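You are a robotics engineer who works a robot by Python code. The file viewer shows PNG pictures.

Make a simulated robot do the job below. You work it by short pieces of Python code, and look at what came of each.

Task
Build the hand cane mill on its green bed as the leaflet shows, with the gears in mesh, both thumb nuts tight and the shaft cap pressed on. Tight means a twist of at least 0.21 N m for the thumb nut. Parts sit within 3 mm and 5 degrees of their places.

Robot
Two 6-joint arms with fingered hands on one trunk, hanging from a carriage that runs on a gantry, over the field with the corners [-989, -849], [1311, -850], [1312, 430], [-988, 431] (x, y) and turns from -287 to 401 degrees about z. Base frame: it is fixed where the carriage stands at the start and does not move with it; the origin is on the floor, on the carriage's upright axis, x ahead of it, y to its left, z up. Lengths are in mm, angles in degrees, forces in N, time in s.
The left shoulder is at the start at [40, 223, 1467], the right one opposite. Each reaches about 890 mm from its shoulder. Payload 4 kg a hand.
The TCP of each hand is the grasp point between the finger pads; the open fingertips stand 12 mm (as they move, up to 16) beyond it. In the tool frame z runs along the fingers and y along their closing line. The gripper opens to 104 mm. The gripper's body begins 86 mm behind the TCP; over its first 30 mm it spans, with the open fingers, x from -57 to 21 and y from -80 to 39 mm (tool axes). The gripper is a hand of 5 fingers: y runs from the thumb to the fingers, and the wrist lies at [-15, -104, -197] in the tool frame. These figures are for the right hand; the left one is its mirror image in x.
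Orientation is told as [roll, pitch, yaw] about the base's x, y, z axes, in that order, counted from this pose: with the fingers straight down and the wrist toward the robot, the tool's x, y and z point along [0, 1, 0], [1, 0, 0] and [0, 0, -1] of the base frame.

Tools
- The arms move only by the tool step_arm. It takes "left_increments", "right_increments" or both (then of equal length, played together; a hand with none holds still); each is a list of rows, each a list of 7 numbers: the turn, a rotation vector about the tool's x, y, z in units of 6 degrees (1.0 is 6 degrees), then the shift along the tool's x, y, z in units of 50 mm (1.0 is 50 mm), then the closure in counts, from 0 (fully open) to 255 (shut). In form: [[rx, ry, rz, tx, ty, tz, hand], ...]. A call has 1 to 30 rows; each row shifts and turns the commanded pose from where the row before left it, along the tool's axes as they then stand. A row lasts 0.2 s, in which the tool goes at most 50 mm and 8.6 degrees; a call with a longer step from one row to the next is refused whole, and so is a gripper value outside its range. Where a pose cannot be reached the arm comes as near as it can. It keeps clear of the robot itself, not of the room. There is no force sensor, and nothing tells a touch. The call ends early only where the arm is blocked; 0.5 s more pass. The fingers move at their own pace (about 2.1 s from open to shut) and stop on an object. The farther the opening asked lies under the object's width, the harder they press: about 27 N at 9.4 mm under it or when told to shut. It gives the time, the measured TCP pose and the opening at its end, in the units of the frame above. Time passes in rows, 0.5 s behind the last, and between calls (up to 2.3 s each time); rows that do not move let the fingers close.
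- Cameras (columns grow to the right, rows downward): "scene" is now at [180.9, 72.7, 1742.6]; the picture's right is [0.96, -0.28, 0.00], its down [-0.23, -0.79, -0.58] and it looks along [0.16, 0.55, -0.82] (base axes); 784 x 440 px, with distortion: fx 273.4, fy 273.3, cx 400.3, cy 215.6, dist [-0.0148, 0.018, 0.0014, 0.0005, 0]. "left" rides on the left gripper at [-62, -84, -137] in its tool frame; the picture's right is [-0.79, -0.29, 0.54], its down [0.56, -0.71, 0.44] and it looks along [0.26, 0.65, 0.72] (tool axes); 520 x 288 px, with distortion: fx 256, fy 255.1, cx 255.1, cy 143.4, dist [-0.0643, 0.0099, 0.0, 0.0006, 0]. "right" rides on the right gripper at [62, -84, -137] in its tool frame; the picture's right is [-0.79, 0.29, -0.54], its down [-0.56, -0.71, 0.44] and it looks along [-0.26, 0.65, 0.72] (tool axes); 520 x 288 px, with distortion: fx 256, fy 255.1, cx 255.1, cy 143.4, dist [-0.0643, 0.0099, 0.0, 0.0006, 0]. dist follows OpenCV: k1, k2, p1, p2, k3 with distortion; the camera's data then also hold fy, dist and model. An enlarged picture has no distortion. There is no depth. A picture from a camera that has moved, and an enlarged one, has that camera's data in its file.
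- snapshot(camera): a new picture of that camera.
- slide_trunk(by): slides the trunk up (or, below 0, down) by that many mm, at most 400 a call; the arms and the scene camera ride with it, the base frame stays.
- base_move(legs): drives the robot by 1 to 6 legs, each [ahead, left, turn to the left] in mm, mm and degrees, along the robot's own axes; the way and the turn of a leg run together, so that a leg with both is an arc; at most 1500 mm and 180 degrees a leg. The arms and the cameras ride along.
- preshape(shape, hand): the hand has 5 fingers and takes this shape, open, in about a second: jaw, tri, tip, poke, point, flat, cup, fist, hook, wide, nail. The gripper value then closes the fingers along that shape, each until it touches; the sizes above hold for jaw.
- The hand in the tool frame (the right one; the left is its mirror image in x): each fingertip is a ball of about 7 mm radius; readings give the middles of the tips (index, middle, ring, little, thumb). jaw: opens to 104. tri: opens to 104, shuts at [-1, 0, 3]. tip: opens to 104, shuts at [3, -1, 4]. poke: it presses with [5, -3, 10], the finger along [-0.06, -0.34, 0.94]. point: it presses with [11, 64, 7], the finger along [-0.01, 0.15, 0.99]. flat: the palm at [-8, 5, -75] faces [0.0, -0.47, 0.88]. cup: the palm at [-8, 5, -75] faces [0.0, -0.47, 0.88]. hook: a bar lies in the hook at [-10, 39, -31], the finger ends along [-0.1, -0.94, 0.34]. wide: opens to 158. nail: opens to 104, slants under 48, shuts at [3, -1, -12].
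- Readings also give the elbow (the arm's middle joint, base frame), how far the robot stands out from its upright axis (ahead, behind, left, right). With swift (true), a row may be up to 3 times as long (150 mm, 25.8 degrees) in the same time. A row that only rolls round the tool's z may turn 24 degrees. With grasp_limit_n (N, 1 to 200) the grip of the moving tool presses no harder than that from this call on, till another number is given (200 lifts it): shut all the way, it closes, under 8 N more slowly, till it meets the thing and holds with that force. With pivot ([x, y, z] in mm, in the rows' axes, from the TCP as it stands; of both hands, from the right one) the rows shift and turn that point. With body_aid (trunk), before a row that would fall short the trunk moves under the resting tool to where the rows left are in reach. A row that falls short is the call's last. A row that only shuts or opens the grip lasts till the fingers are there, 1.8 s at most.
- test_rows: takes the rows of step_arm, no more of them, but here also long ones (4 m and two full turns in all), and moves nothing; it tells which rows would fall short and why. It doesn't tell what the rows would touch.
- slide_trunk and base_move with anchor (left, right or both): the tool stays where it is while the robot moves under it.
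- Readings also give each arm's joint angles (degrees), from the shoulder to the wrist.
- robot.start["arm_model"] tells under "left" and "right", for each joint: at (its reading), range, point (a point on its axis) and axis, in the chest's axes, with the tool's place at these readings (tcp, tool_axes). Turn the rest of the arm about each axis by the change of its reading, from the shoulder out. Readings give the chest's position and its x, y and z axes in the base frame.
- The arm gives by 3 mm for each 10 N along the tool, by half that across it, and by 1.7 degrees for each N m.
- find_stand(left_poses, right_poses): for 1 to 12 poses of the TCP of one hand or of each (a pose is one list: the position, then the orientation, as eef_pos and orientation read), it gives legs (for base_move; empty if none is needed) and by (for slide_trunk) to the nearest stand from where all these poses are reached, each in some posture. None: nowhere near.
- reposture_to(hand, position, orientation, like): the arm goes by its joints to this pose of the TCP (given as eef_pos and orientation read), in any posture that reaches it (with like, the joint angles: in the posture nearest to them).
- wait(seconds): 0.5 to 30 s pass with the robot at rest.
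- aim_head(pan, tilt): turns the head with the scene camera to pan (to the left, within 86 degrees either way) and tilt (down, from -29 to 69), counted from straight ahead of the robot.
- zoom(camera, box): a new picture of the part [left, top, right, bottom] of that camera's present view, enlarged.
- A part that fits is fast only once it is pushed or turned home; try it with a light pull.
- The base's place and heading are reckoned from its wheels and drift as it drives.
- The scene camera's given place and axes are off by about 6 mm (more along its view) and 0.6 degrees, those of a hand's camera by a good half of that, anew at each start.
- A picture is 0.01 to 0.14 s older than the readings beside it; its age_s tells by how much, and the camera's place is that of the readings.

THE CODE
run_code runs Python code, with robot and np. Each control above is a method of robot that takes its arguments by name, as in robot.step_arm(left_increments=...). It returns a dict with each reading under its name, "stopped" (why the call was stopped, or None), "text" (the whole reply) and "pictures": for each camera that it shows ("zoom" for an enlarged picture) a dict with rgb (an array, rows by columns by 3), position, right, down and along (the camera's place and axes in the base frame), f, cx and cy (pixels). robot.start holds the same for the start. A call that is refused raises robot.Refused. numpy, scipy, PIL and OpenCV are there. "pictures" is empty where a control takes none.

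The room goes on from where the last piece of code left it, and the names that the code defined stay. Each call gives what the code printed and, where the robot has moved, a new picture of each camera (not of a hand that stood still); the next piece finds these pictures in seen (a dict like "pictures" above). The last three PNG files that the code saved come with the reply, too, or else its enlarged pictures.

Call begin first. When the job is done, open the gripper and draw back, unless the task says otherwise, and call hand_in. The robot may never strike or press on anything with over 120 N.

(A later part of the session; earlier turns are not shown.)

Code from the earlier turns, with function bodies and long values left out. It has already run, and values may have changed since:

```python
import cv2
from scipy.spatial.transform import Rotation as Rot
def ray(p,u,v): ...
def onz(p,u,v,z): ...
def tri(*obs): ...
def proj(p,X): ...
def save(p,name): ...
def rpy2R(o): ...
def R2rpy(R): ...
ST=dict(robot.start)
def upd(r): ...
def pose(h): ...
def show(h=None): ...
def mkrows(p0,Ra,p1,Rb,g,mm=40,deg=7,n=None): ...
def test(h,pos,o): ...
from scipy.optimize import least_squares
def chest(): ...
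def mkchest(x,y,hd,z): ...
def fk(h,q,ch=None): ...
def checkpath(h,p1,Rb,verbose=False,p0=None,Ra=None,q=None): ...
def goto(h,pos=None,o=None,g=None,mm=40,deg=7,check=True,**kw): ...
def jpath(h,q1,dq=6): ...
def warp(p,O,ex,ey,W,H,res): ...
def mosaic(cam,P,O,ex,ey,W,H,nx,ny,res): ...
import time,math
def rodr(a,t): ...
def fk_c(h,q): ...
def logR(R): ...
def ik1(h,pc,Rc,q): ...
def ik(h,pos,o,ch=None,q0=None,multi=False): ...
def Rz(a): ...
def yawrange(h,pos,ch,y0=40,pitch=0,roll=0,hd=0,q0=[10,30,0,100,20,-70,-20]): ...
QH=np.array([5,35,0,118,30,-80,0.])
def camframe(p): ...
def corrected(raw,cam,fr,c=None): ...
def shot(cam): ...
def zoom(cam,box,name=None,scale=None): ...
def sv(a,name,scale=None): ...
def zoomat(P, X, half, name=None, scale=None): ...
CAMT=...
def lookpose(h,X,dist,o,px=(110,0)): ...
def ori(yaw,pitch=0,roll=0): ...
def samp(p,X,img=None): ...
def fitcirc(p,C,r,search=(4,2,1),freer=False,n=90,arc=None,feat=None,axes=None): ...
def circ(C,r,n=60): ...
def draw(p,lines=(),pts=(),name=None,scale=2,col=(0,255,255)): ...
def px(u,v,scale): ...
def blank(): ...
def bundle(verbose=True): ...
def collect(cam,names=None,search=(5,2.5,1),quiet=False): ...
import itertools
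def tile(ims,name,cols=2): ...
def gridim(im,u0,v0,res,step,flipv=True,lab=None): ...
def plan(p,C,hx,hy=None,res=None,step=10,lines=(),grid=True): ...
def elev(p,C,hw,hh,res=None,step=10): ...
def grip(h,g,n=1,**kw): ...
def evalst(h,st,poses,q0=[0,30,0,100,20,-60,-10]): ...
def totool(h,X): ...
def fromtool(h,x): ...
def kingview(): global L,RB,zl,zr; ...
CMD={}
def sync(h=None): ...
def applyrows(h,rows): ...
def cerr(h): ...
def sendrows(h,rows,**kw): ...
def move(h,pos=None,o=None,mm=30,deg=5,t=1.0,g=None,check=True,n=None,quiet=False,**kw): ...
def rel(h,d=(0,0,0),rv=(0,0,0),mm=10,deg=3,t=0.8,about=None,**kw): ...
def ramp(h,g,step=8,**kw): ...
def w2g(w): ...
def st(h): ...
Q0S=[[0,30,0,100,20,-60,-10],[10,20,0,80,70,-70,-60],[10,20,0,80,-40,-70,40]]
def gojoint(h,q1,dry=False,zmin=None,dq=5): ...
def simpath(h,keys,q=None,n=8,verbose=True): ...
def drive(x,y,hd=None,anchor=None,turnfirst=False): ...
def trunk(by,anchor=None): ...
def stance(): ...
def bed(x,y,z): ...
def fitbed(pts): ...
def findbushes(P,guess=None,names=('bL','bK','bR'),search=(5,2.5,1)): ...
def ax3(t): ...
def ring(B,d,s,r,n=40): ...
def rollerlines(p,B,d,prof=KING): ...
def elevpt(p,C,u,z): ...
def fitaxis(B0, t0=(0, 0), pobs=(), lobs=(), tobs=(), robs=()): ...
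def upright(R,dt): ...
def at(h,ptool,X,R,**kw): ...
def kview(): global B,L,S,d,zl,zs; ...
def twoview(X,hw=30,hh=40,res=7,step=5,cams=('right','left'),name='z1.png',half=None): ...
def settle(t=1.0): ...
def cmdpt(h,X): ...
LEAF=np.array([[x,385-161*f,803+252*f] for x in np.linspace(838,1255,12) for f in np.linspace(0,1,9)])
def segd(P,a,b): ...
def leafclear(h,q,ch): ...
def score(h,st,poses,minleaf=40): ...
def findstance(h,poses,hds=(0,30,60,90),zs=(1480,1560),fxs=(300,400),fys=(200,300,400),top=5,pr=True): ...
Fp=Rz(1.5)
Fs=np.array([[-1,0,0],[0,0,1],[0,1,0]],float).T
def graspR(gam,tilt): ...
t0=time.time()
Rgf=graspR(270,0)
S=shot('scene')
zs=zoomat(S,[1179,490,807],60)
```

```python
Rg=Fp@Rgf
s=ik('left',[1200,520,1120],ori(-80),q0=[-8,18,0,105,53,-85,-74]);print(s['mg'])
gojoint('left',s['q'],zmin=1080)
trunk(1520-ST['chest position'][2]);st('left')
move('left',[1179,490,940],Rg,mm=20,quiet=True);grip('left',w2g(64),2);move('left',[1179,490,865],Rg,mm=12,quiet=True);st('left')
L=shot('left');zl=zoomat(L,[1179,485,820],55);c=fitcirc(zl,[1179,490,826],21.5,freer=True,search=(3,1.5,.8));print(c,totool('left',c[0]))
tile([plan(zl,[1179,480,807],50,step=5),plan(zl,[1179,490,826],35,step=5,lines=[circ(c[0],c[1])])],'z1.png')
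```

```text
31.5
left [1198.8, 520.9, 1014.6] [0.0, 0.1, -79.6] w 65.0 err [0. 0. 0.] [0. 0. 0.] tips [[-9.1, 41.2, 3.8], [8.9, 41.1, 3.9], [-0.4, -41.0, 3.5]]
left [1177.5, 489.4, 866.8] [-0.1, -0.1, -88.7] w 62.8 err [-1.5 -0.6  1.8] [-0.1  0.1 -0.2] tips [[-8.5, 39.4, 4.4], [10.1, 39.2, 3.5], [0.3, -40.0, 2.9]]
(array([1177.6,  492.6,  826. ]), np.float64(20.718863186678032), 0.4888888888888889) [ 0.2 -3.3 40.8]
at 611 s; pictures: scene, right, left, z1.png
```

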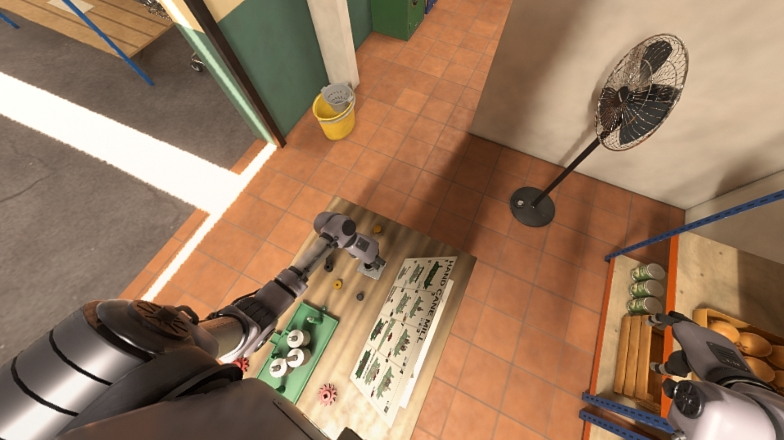

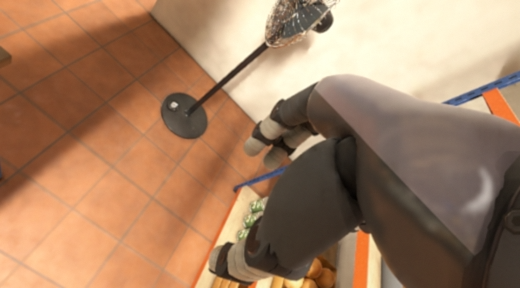

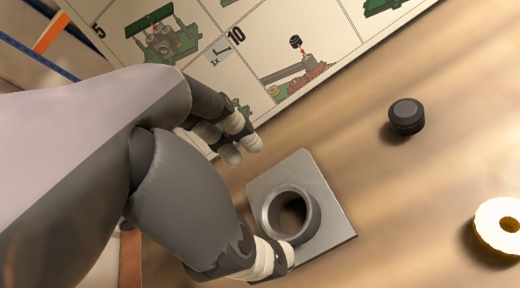

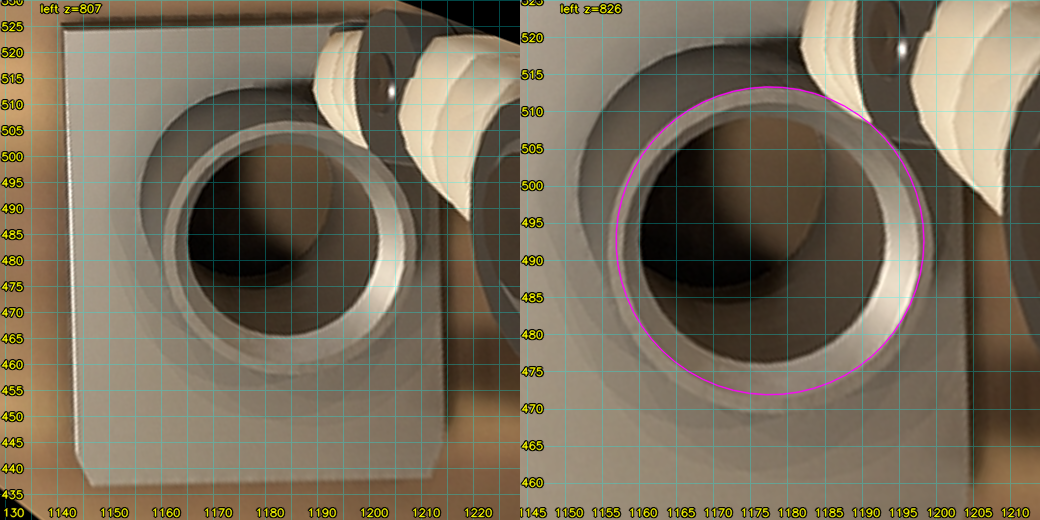

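```python
P0=CMD['left'][0]+Rg@[-0.7,-1.6,0];P0[2]=820
move('left',P0+[0,0,15],Rg,mm=8,t=0);move('left',P0,Rg,mm=3);st('left')
ramp('left',w2g(50),10);ramp('left',w2g(38),4);st('left');grip('left',255,4,grasp_limit_n=20);settle(.5);st('left')
L1=shot('left');z1=zoomat(L1,P0+[0,-8,-10],55)
rel('left',[0,0,25],mm=5);st('left');settle(1)
L2=shot('left');z2=zoomat(L2,P0+[0,-8,15],55);tile([z1['rgb'],z2['rgb']],'z1.png')
```

```text
left [1179.1, 492.0, 821.4] [-0.1, -0.1, -88.7] w 62.8 err [0.8 0.4 1.4] [-0.1  0.1 -0.2] tips [[-8.5, 39.4, 4.4], [10.1, 39.2, 3.5], [0.3, -40.0, 2.9]]
left [1179.1, 492.1, 821.5] [-0.1, -0.1, -88.7] w 37.4 err [0.8 0.5 1.5] [-0.1  0.1 -0.2] tips [[-8.2, 25.7, 4.2], [9.6, 25.6, 4.2], [-0.4, -27.6, 2.9]]
left [1179.1, 491.9, 821.4] [-0.1, -0.2, -88.7] w 34.8 err [0.8 0.3 1.4] [-0.2  0.1 -0.2] tips [[-8.2, 25.7, 4.2], [9.6, 25.6, 4.2], [-0.8, -26.2, 2.9]]
left [1177.8, 491.8, 845.9] [-0.1, -0.1, -88.7] w 33.8 err [-0.5  0.2  0.9] [-0.1  0.1 -0.2] tips [[-7.9, 24.5, 4.1], [10.0, 24.9, 3.5], [0.9, -26.1, 2.8]]
at 623 s; pictures: scene, left, z1.png
```

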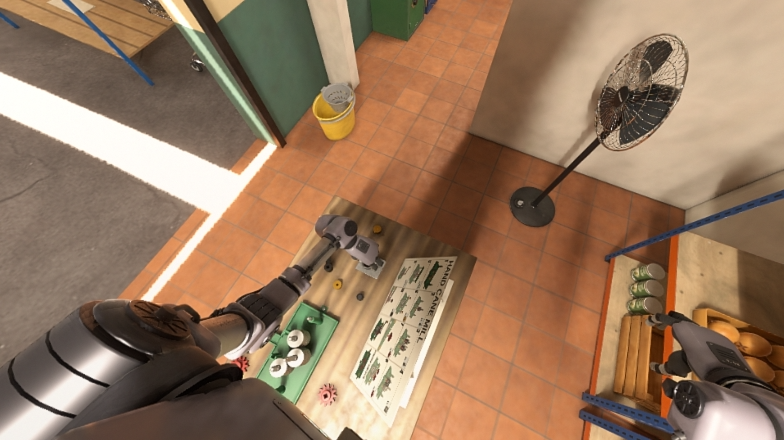

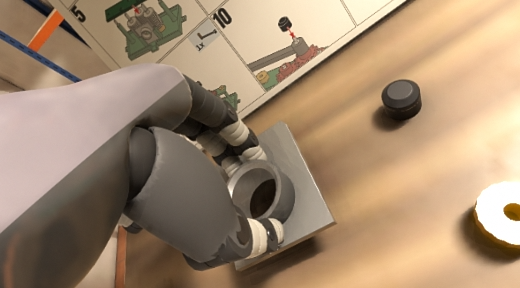

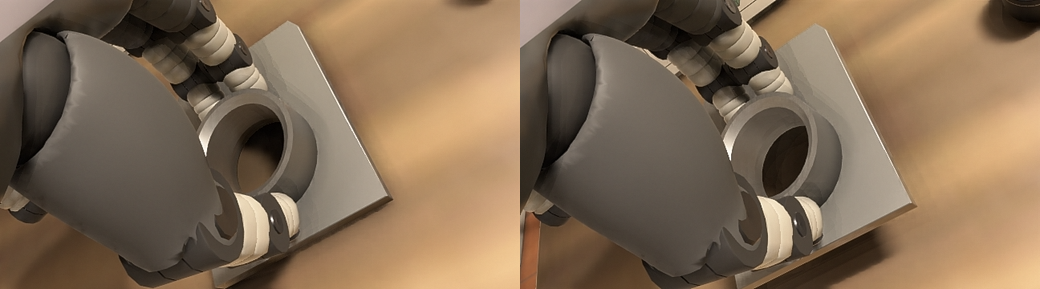

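```python
rel('left',[-20,30,150],mm=12)
Rs=Fs@Rgf
s=ik('left',[1130,540,1020],Rs,q0=[-16,40,0,100,90,-78,85]);print(s)
gojoint('left',s['q'],dry=True)
print(score('left',(500,380,-9,1460),[([831,624,890],Rs),([831,624,1000],Rs)]))
```

```text
err left [-0.6  1.4  2.2] [-0.1  0.1 -0.2]
{'q': array([-25.2,  46.3,   0. ,  99.1, 100.7, -66.2,  83.8]), 'e': np.float64(0.0), 'mg': np.float64(40.8), 'sv': 76, 'elb': array([ 841.8,  758.8, 1294.4]), 'wr': array([1115.1,  737.2, 1124.5])}
[1158.  523.  997.] [ -0.  -0. -89.] elb [ 854.  677. 1226.]
[1140.  522.  994.] [-11.  -0. -76.] elb [ 851.  686. 1231.]
[1125.  520.  995.] [-23.   2. -64.] elb [ 849.  695. 1237.]
[1113.  517.  998.] [-33.   7. -52.] elb [ 848.  703. 1243.]
[1105.  515. 1002.] [-43.  15. -42.] elb [ 846.  711. 1250.]
[1101.  513. 1008.] [-52.  24. -33.] elb [ 845.  720. 1256.]
[1100.  512. 1013.] [-60.  35. -24.] elb [ 844.  727. 1263.]
[1104.  514. 1018.] [-66.  47. -17.] elb [ 843.  735. 1270.]
[1110.  519. 1021.] [-73.  59. -10.] elb [ 842.  742. 1277.]
[1118.  526. 1022.] [-79.  72.  -4.] elb [ 842.  750. 1284.]
[1127.  536. 1021.] [-84.  86.   2.] elb [ 842.  757. 1292.]
code93:5: UserWarning: Gimbal lock detected. Setting third angle to zero since it is not possible to uniquely determine all angles.
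  gojoint('left',s['q'],dry=True)
[1130.  540. 1020.] [-90.  90.   0.] elb [ 842.  759. 1294.]
(31.05, [{'q': array([-16.6,  34.3,   0. ,  84.1,  91.6, -73.1,  75.5]), 'e': np.float64(0.0), 'mg': np.float64(41.9), 'sv': 74, 'elb': array([ 552.8,  793.6, 1178.9]), 'wr': array([816.1, 821.2, 994.5])}, {'q': array([-29.6,  54.2,   0. , 108. , 105.2, -60. ,  89.1]), 'e': np.float64(0.0), 'mg': np.float64(36.0), 'sv': 69, 'elb': array([ 546. ,  881.1, 1270.1]), 'wr': array([ 816. ,  821.2, 1104.5])}])
at 627 s; pictures: scene, left
```

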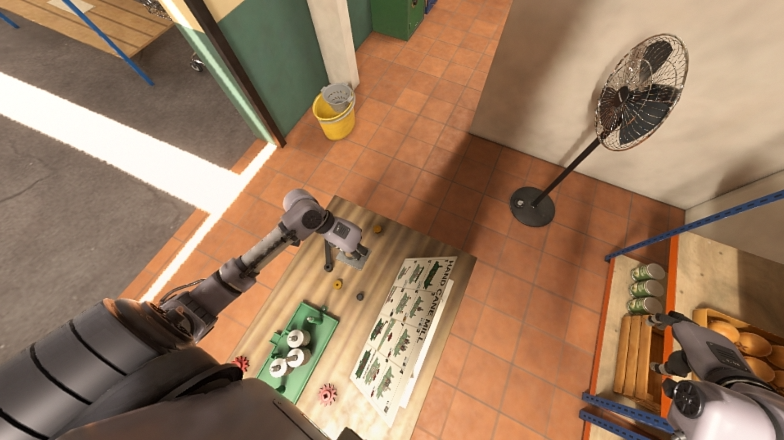

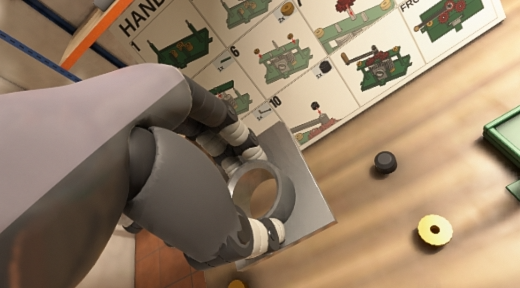

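```python
import warnings;warnings.filterwarnings('ignore')
gojoint('left',s['q'],zmin=980,dq=3);move('left',[1130,545,1060],Rs,mm=10,quiet=True);st('left')
drive(500,380,-9);st('left')
print(score('right',(*stance()[:3],1460),[(pose('right')[0]+[0,0,-60],pose('right')[1])]))
trunk(1470-ST['chest position'][2],anchor='left');show()
S=shot('scene');L=shot('left')
zs=zoomat(S,[831,610,900],90,'z1.png',1.3)
```

```text
left [1130.8, 546.0, 1061.4] [-143.1, 89.6, -53.5] w 34.1 err [0.8 1.  1.4] [-0.3 -0.2 -0.4] tips [[-7.9, 24.5, 4.1], [10.0, 24.9, 3.5], [0.2, -26.4, 2.9]]
base [508.8, 382.9, -9.8] chest [505.5, 383.0, 1523.2]
left [837.8, 638.6, 1060.2] [-143.5, 89.7, -54.4] w 34.1 err [0. 0. 0.] [0. 0. 0.] tips [[-7.9, 24.5, 4.1], [10.0, 24.9, 3.5], [0.2, -26.4, 2.9]]
(np.float64(26.1), [{'q': array([  5.3,  34.4,   0. , 117.9,  29.7, -80.4,  -0.6]), 'e': np.float64(0.0), 'mg': np.float64(26.1), 'sv': 64, 'elb': array([ 529.4,  -44.7, 1180.1]), 'wr': array([ 816.8,  -87.9, 1312.9])}])
left [838.1, 640.7, 1061.4] [-143.2, 89.7, -54.0] w 33.8 q [-38.7, 74.6, 0.0, 113.0, 125.8, -46.3, 81.8] elb [605.3, 931.4, 1379.5]
right [926.0, -96.0, 1122.9] [-9.0, -0.7, 3.6] w 67.6 q [4.5, 34.8, 0.0, 117.8, 29.7, -79.4, -0.3] elb [526.1, -43.3, 1192.4]
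base [508.8, 382.9, -9.8] chest [506.0, 384.3, 1470.9] t 647.8
at 648 s; pictures: scene, right, left, z1.png
```

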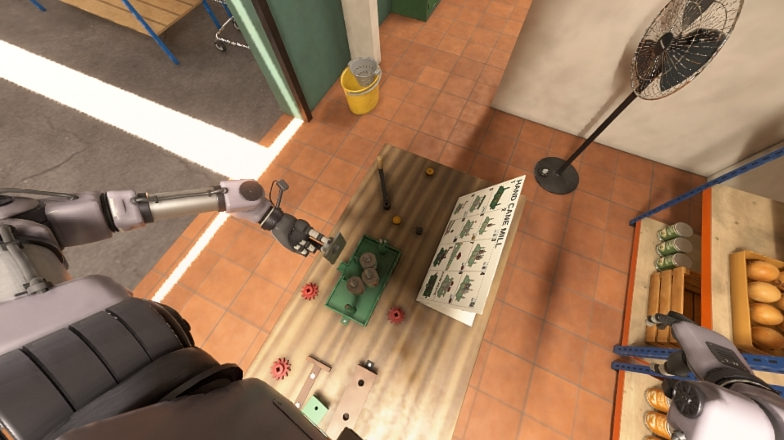

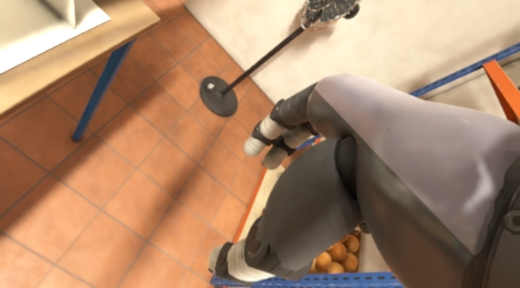

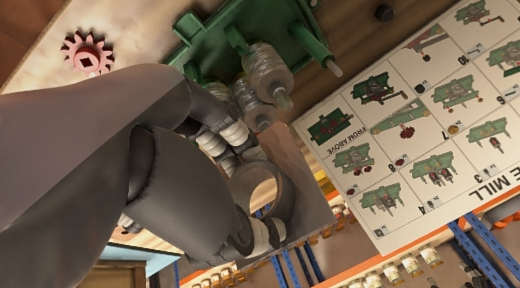

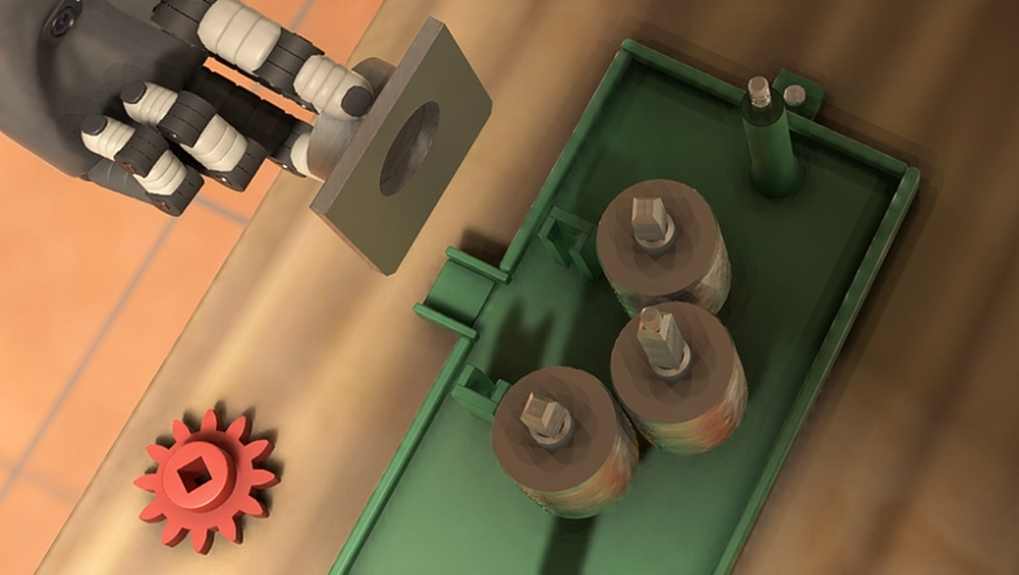

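```python
def platelines(O,F):
    ol=np.array([[-35.75,34],[35.75,34],[35.75,-47.5],[32.5,-54],[-32.5,-54],[-35.75,-47.5],[-35.75,34]])
    ls=[np.c_[ol,np.full(7,n)] for n in(0,-5)]+[circ([0,0,19],22),circ([0,0,-5],17)]
    return [O+l@F.T for l in ls]
def guidelines(z=863.5):
    ls=[]
    for sg in(-1,1): ls.append(np.array([bed(sg*x,45.5+y,z) for x,y in[(30,9.8),(44,9.8),(44,-9.8),(30,-9.8),(30,-6.2),(39,-6.2),(39,6.2),(30,6.2),(30,9.8)]]))
    return ls
Ot=np.array([0.9,0,15.5]);Ft=Rgf.T.copy()
at('left',Ot,[831,613,943],Rs,mm=12,quiet=True);st('left')
def plateview():
    global S,L,zs,zl
    S=shot('scene');L=shot('left');O=fromtool('left',Ot);F=pose('left')[1]@Ft
    zs=zoomat(S,O+[0,0,-35],55);zl=zoomat(L,O+[5,0,-30],62)
    draw(zs,platelines(O,F)+guidelines(),name='z1.png',scale=1.5);draw(zl,platelines(O,F)+guidelines(),name='z2.png',scale=2.2)
plateview()
```

```text
left [830.7, 627.2, 941.2] [104.5, 89.9, -165.6] w 33.7 err [-1.2 -1.3 -1.8] [-0.   0.1 -0.1] tips [[-7.9, 24.5, 4.1], [10.0, 24.9, 3.5], [-0.9, -25.1, 3.3]]
at 651 s; pictures: scene, left, z1.png, z2.png
```

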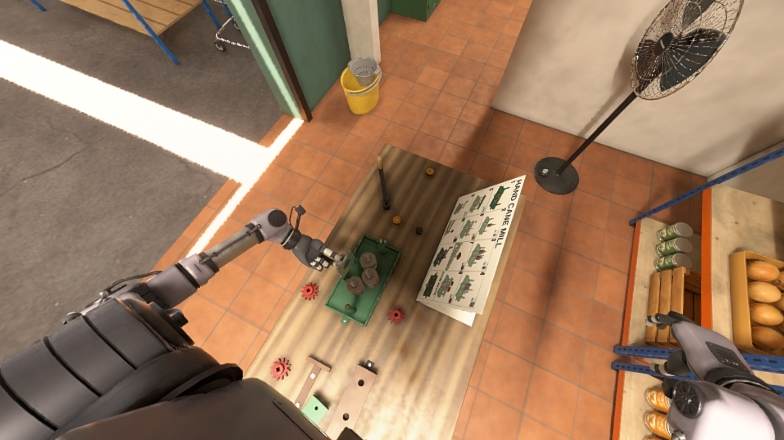

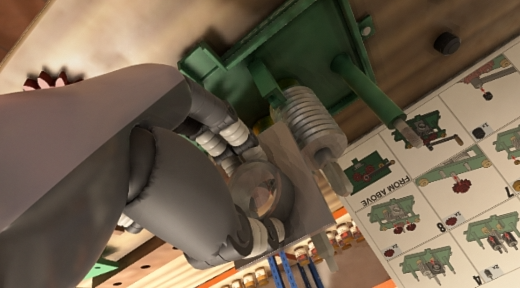

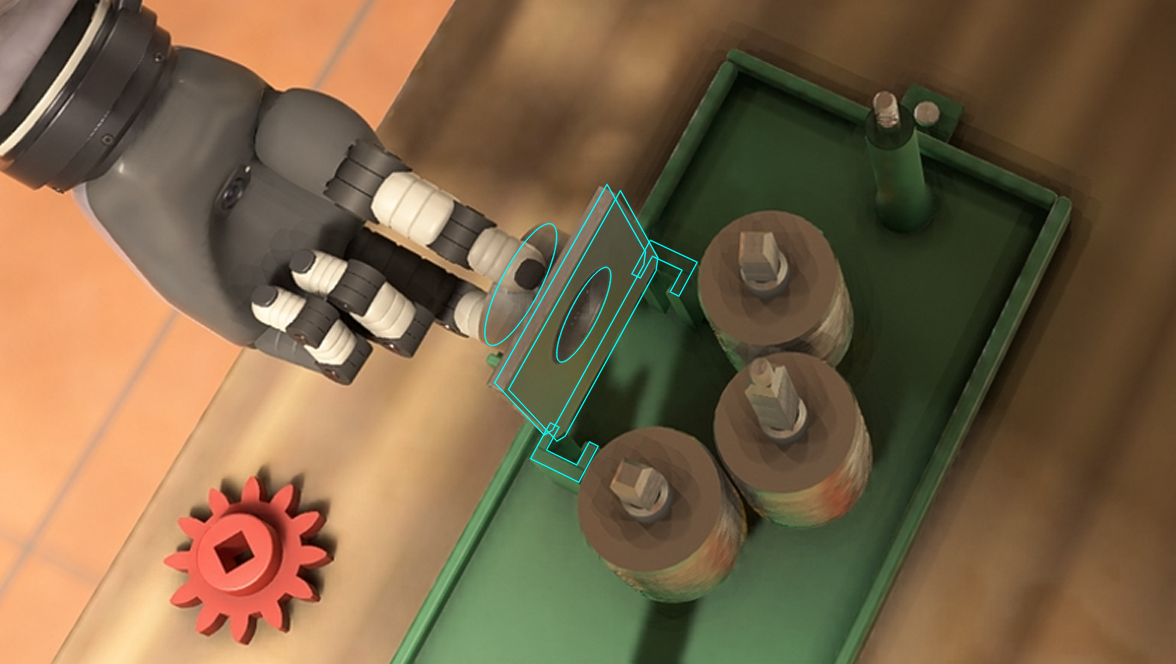

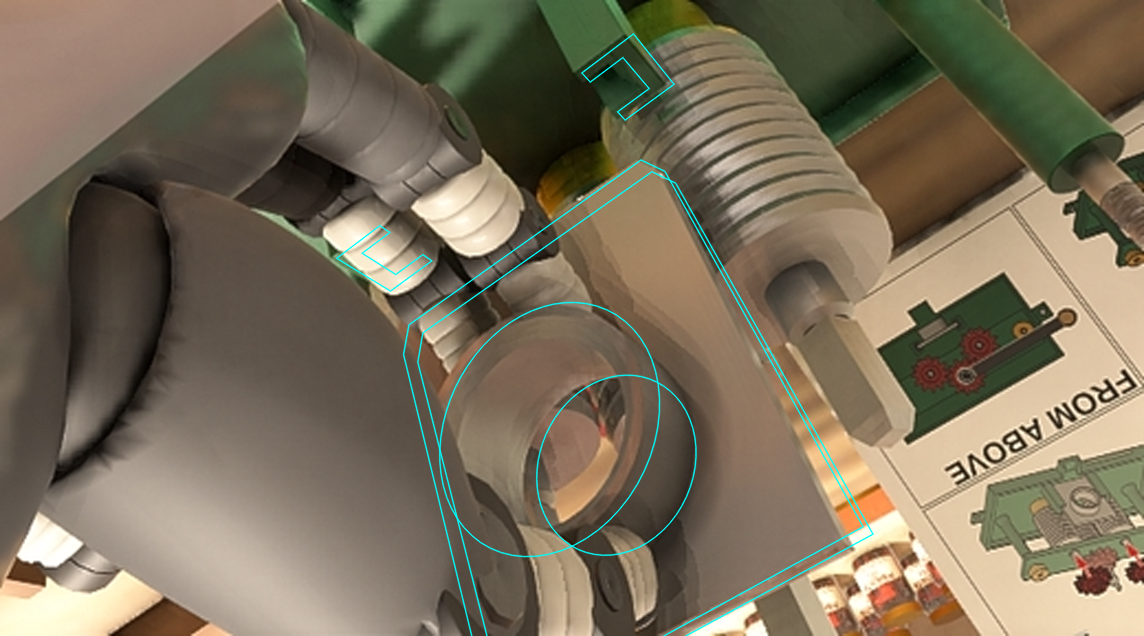

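```python
def crop(p,box,scale,gain=1.0,step=None):
    a=p['rgb'][box[1]:box[3],box[0]:box[2]].astype(float);a=np.clip(255*(a/255)**(1/gain),0,255).astype(np.uint8)
    a=cv2.resize(a,None,fx=scale,fy=scale,interpolation=cv2.INTER_CUBIC)
    step=step or 20;ov=a.copy()
    for u in range(-(-box[0]//step)*step,box[2],step):
        x=int((u-box[0]+.5)*scale);cv2.line(ov,(x,0),(x,a.shape[0]),(0,255,255),1)
    for v in range(-(-box[1]//step)*step,box[3],step):
        y=int((v-box[1]+.5)*scale);cv2.line(ov,(0,y),(a.shape[1],y),(0,255,255),1)
    a=cv2.addWeighted(a,.8,ov,.2,0)
    for u in range(-(-box[0]//step)*step,box[2],step): cv2.putText(a,str(u),(int((u-box[0])*scale)-10,12),0,.38,(255,255,0),1,cv2.LINE_AA)
    for v in range(-(-box[1]//step)*step,box[3],step): cv2.putText(a,str(v),(0,int((v-box[1])*scale)+6),0,.38,(255,255,0),1,cv2.LINE_AA)
    return a
tile([crop(zs,[310,110,480,330],3.6,1.5),crop(zl,[230,55,420,288],3.4,1.2)],'z1.png')
```

```text
at 651 s; pictures: z1.png
```

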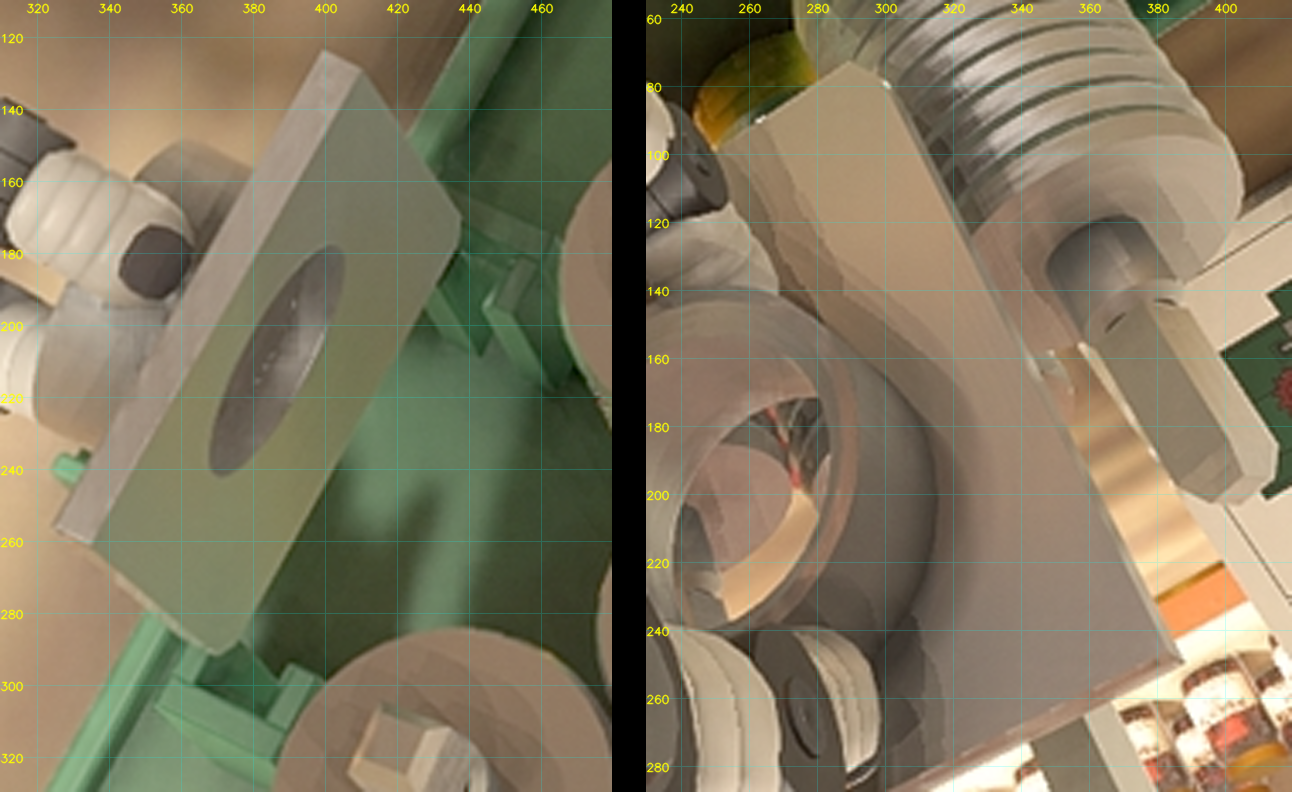

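```python
def fitpose(obs,O,F):
    def f(x):
        R=Rot.from_rotvec(x[3:]).as_matrix()@F;out=[]
        for p,m,uv in obs:
            X=O+x[:3]+R@np.array(m,float);out+=list((proj(p,X)[0]-uv)*np.linalg.norm(X-p['position'])/p['f'])
        return out
    r=least_squares(f,np.zeros(6));print('res max',np.abs(r.fun).max().round(2),'shift',r.x[:3],'rot',np.degrees(r.x[3:]))
    return O+r.x[:3],Rot.from_rotvec(r.x[3:]).as_matrix()@F
W=35.75
obs=[(zs,(-W,34,0),(399.5,123.5)),(zs,(-W,34,-5),(409.7,128.5)),(zs,(W,34,0),(324.3,255.7)),(zs,(W,34,-5),(334.8,260.8)),(zs,(-W,-47.5,-5),(438,170)),(zs,(-32.5,-54,-5),(436.7,179)),(zs,(W,-47.5,-5),(369,291.7)),(zs,(32.5,-54,-5),(375,289)),
(zl,(-32.5,-54,0),(289.3,72.5)),(zl,(-W,-47.5,0),(300,79.5)),(zl,(-W,34,0),(384,246.7)),(zl,(-W,34,-5),(388,249))]
O,F=fitpose(obs,fromtool('left',Ot),pose('left')[1]@Ft)
Ot=totool('left',O);Ft=pose('left')[1].T@F
Rs2=Fs@Ft.T;e0=cerr('left')[0];print(O,e0)
at('left',Ot,bed(0,48,863.5+54+5)-e0,Rs2,mm=4,deg=1,quiet=True);st('left');plateview()
```

```text
res max 1.24 shift [-1.2  1.2  0.2] rot [-0.4 -1.4 -0.5]
[828.5 612.9 941.4] [-1.2 -1.3 -1.8]
left [835.0, 627.2, 923.4] [72.4, 88.5, 162.9] w 33.7 err [ 0.4 -1.3 -0.8] [ 0. -0.  0.] tips [[-7.9, 24.5, 4.1], [10.0, 24.9, 3.5], [-0.9, -25.1, 3.3]]
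at 654 s; pictures: scene, left, z1.png, z2.png
```

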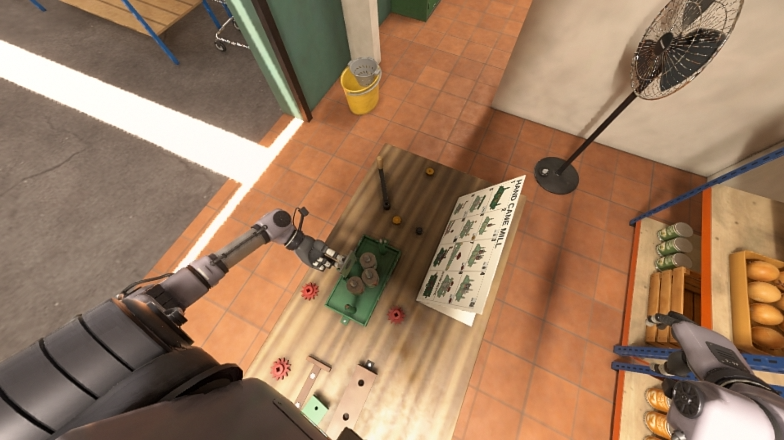

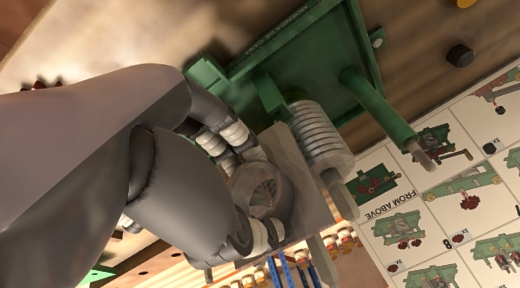

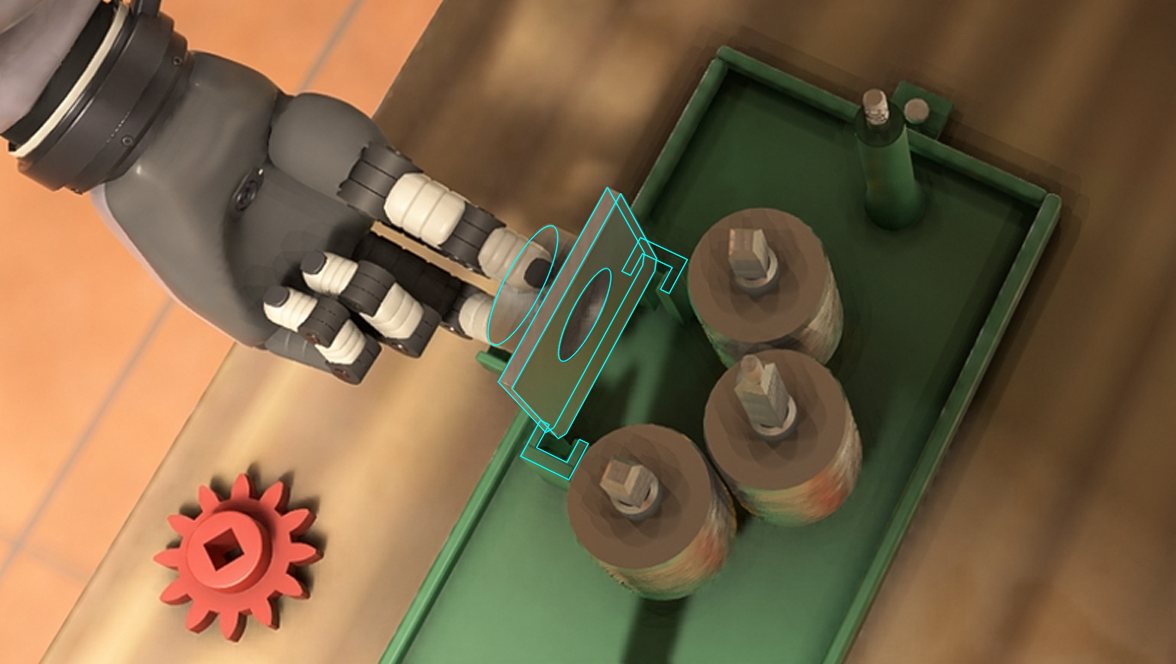

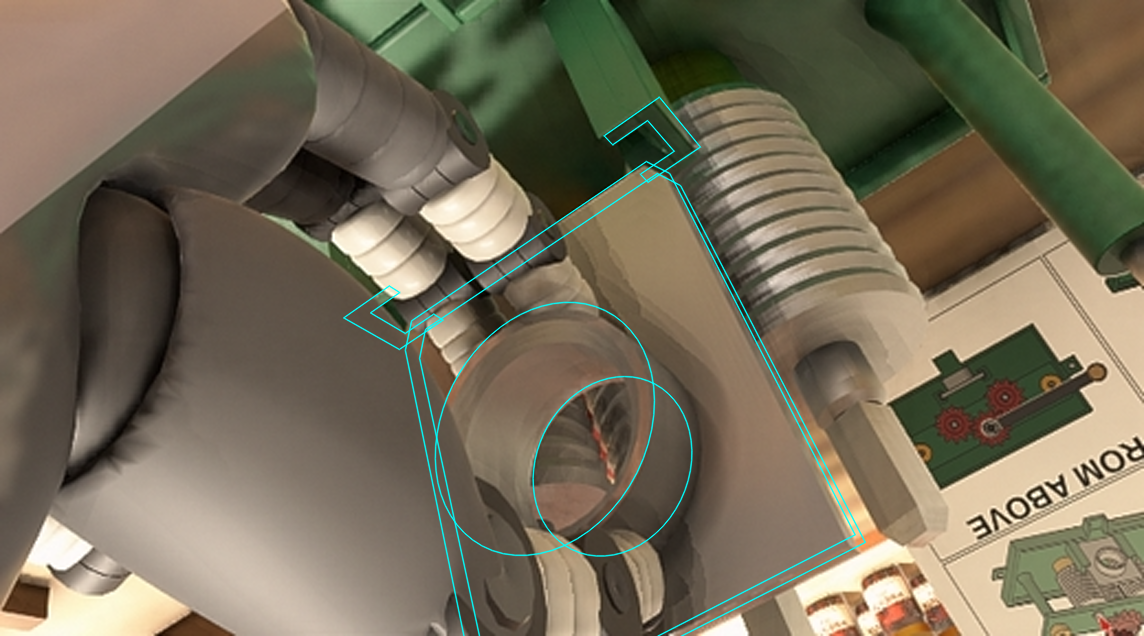

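```python
rel('left',[-0.8,0,0],t=0,quiet=True);rel('left',[0,0,-20],mm=2.5,quiet=True);st('left');plateview()
```

```text
left [832.1, 627.0, 904.5] [72.1, 88.5, 162.6] w 33.7 err [-1.7 -1.5  0.3] [ 0. -0.  0.] tips [[-7.9, 24.5, 4.1], [10.0, 24.9, 3.5], [-0.9, -25.1, 3.3]]
at 657 s; pictures: scene, left, z1.png, z2.png
```

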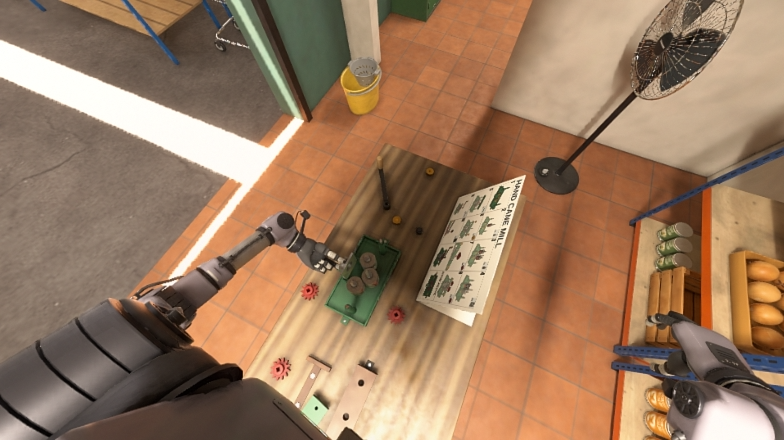

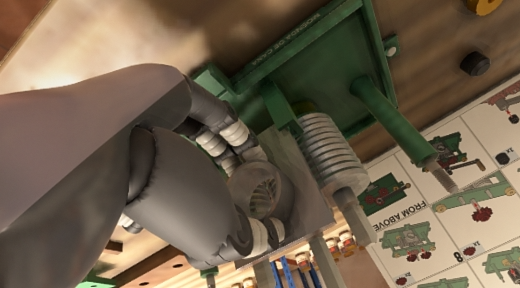

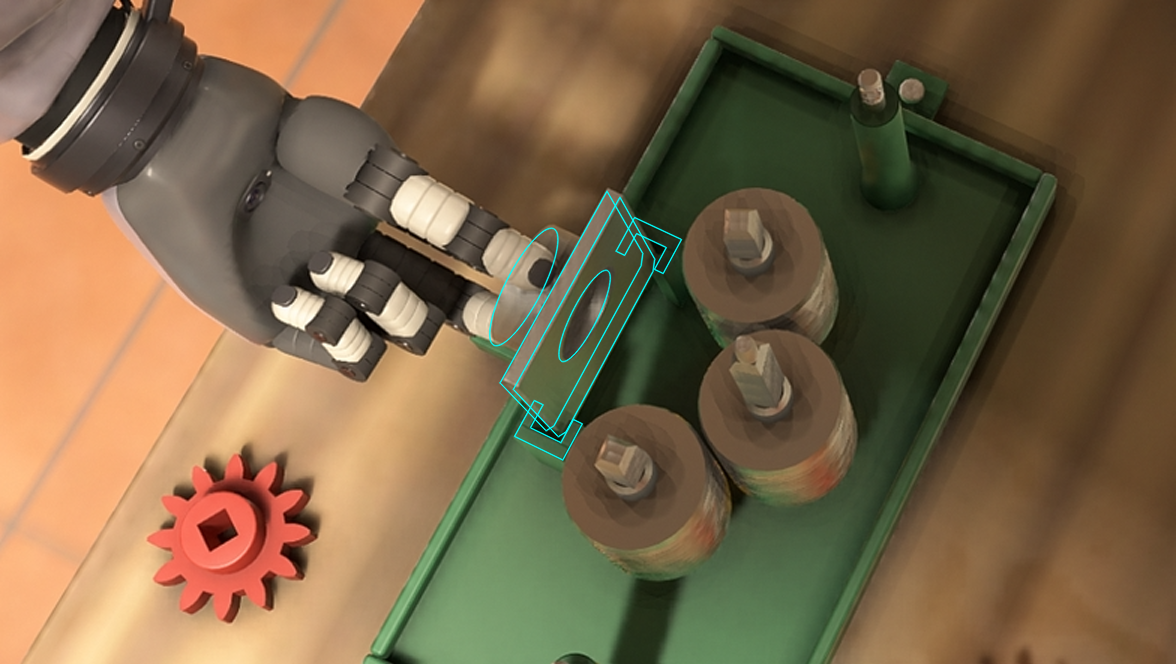

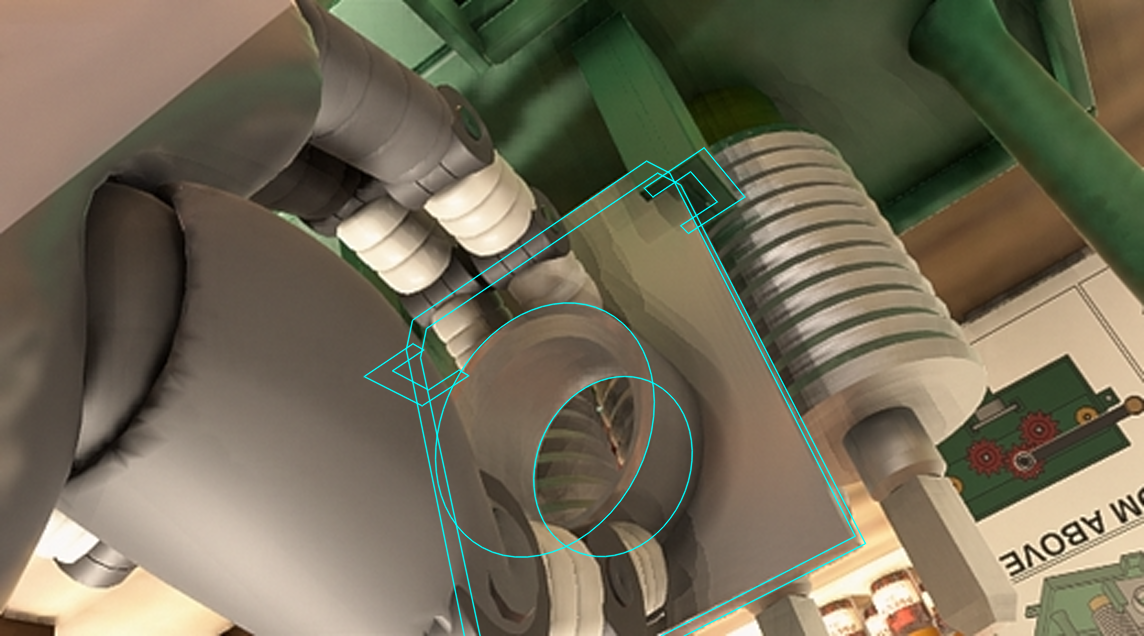

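```python
rel('left',[0,0,-12],mm=2.5,quiet=True);st('left')
ramp('left',w2g(52),10);rel('left',[0,22,0],mm=2.5,quiet=True);rel('left',[0,40,25],mm=8,quiet=True);st('left')
S=shot('scene');L=shot('left');X=bed(0,48,868)
zl=zoomat(L,X,60)
def front(p,X,hw,hh,res=6,step=5):
    O=np.array(X,float)+[hw,0,hh];im,m=warp(p,O,np.array([-1.,0,0]),np.array([0,0,-1.]),2*hw,2*hh,res);return gridim(im,-hw,O[2],res,step)
tile([front(zl,X,55,60)],'z1.png',1);zs=zoomat(S,X,60,'z2.png',1.2)
```

```text
left [832.6, 626.6, 890.9] [72.4, 88.4, 162.9] w 33.7 err [-1.2 -1.9 -1.3] [0.  0.1 0. ] tips [[-7.9, 24.5, 4.1], [10.0, 24.9, 3.5], [-0.9, -25.1, 3.3]]
left [834.0, 688.0, 917.6] [73.4, 88.4, 164.0] w 52.1 err [ 0.2 -2.5  0.4] [0.  0.1 0.1] tips [[-9.0, 32.7, 3.6], [10.6, 32.2, 3.8], [0.3, -33.9, 2.7]]
at 668 s; pictures: scene, left, z1.png, z2.png
```

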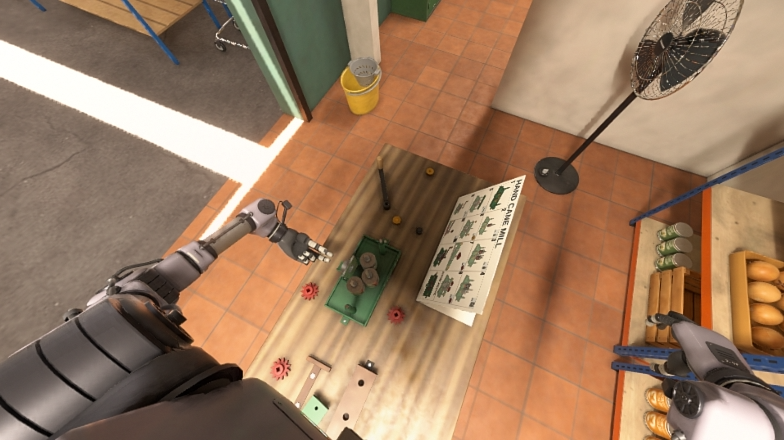

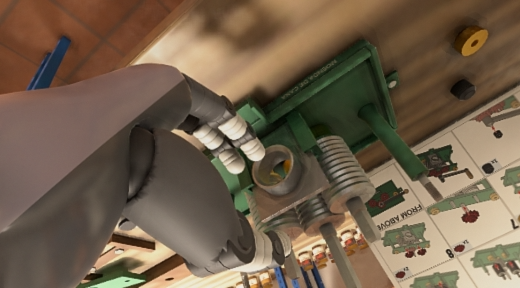

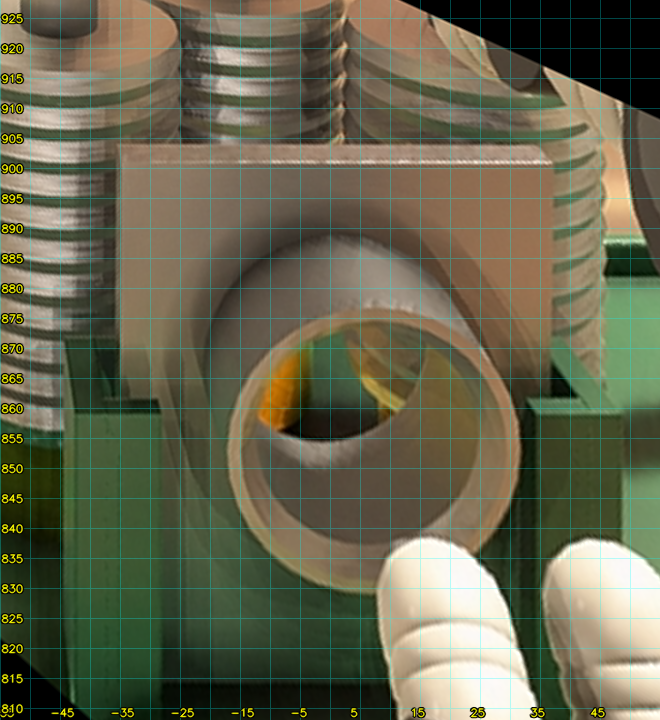

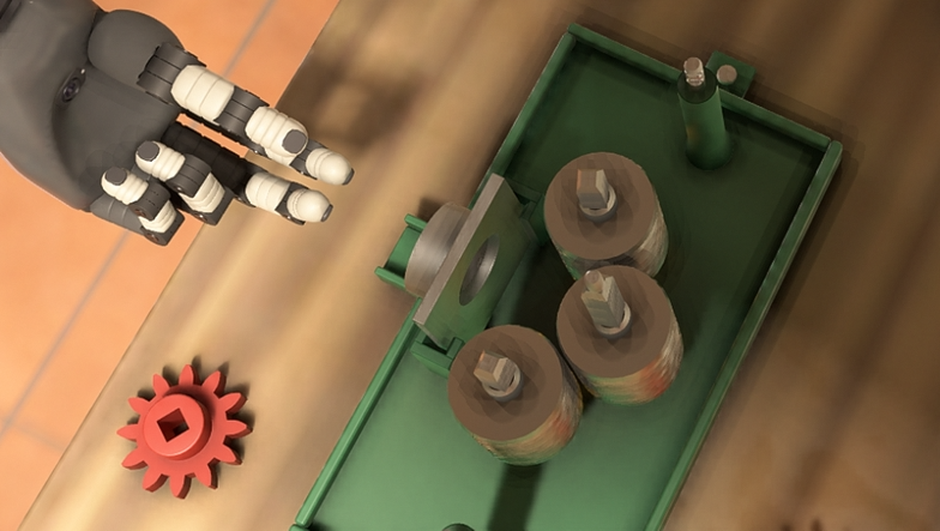

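```python
rel('left',[20,20,120],mm=20,quiet=True)
trunk(1630-ST['chest position'][2])
gojoint('left',QH,zmin=1120);show()
drive(590,130,90)
S=shot('scene');X=onz(S,*proj(S,[335,535,825])[0],825)
zs=zoomat(S,[335,535,825],110)
tile([plan(zs,[335,535,825],150,70,step=10,res=4)],'z1.png',1)
```

```text
left [1059.6, 699.0, 1284.8] [8.9, -0.5, -22.6] w 52.1 q [5.1, 34.8, 0.0, 118.1, 29.8, -80.4, 0.1] elb [668.2, 780.2, 1346.8]
right [925.2, -96.5, 1280.3] [-9.0, -0.7, 3.6] w 67.6 q [4.6, 34.8, 0.0, 117.8, 29.8, -79.4, -0.3] elb [527.5, -48.6, 1349.3]
base [508.8, 382.9, -9.8] chest [505.4, 383.5, 1627.7] t 682.8
base [586.9, 135.3, 89.8] chest [587.4, 131.2, 1627.0]
at 690 s; pictures: scene, right, left, z1.png
```

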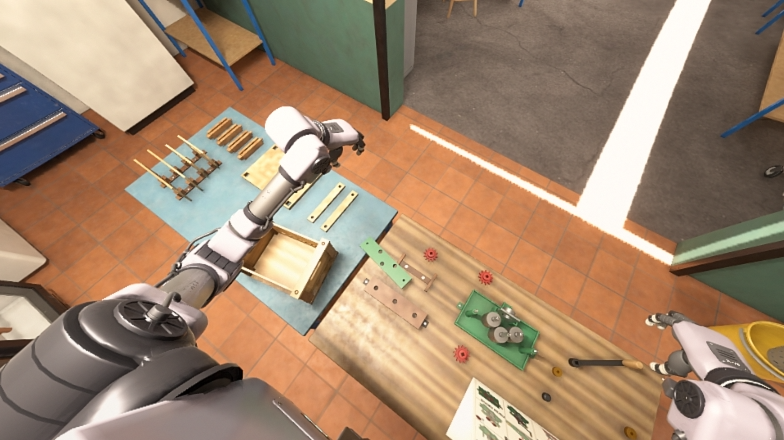

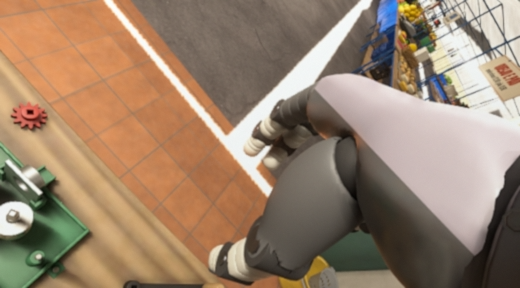

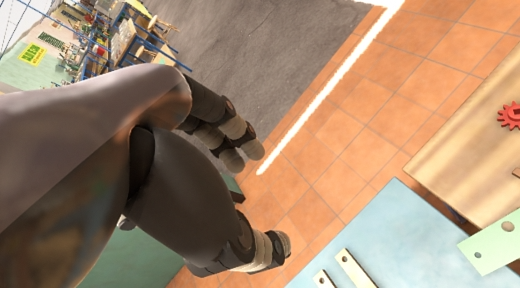

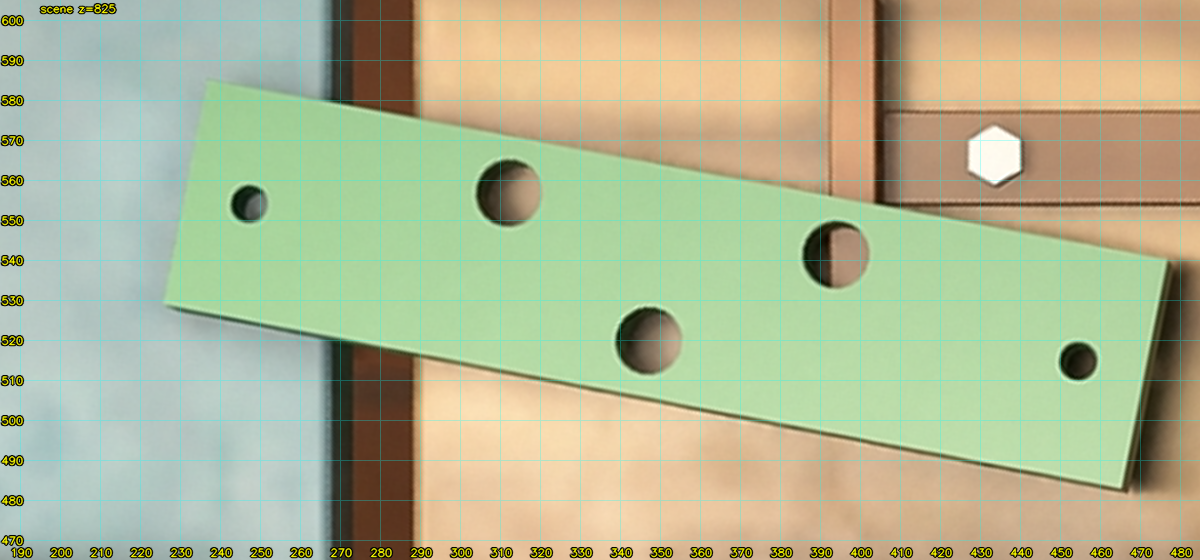

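```python
trunk(1540-ST['chest position'][2])
p,R=lookpose('left',[340,540,815],400,ori(60,0,0),(130,-10));print(p)
move('left',[p[0],p[1],1100],R,mm=25,quiet=True);move('left',p,R,mm=20,quiet=True)
L=shot('left');S2=shot('scene')
H0={'sL':(247,554,4.8),'hL':(312,557,8.4),'hK':(347,520,8.4),'hR':(394,541.5,8.4),'sR':(454,515,4.8)}
zl=zoomat(L,[340,540,815],110)
tile([plan(zl,[335,535,815],150,70,step=10,res=4)],'z1.png',1)
```

```text
[ 183.6  509.2 1025.8]
at 698 s; pictures: scene, right, left, z1.png
```

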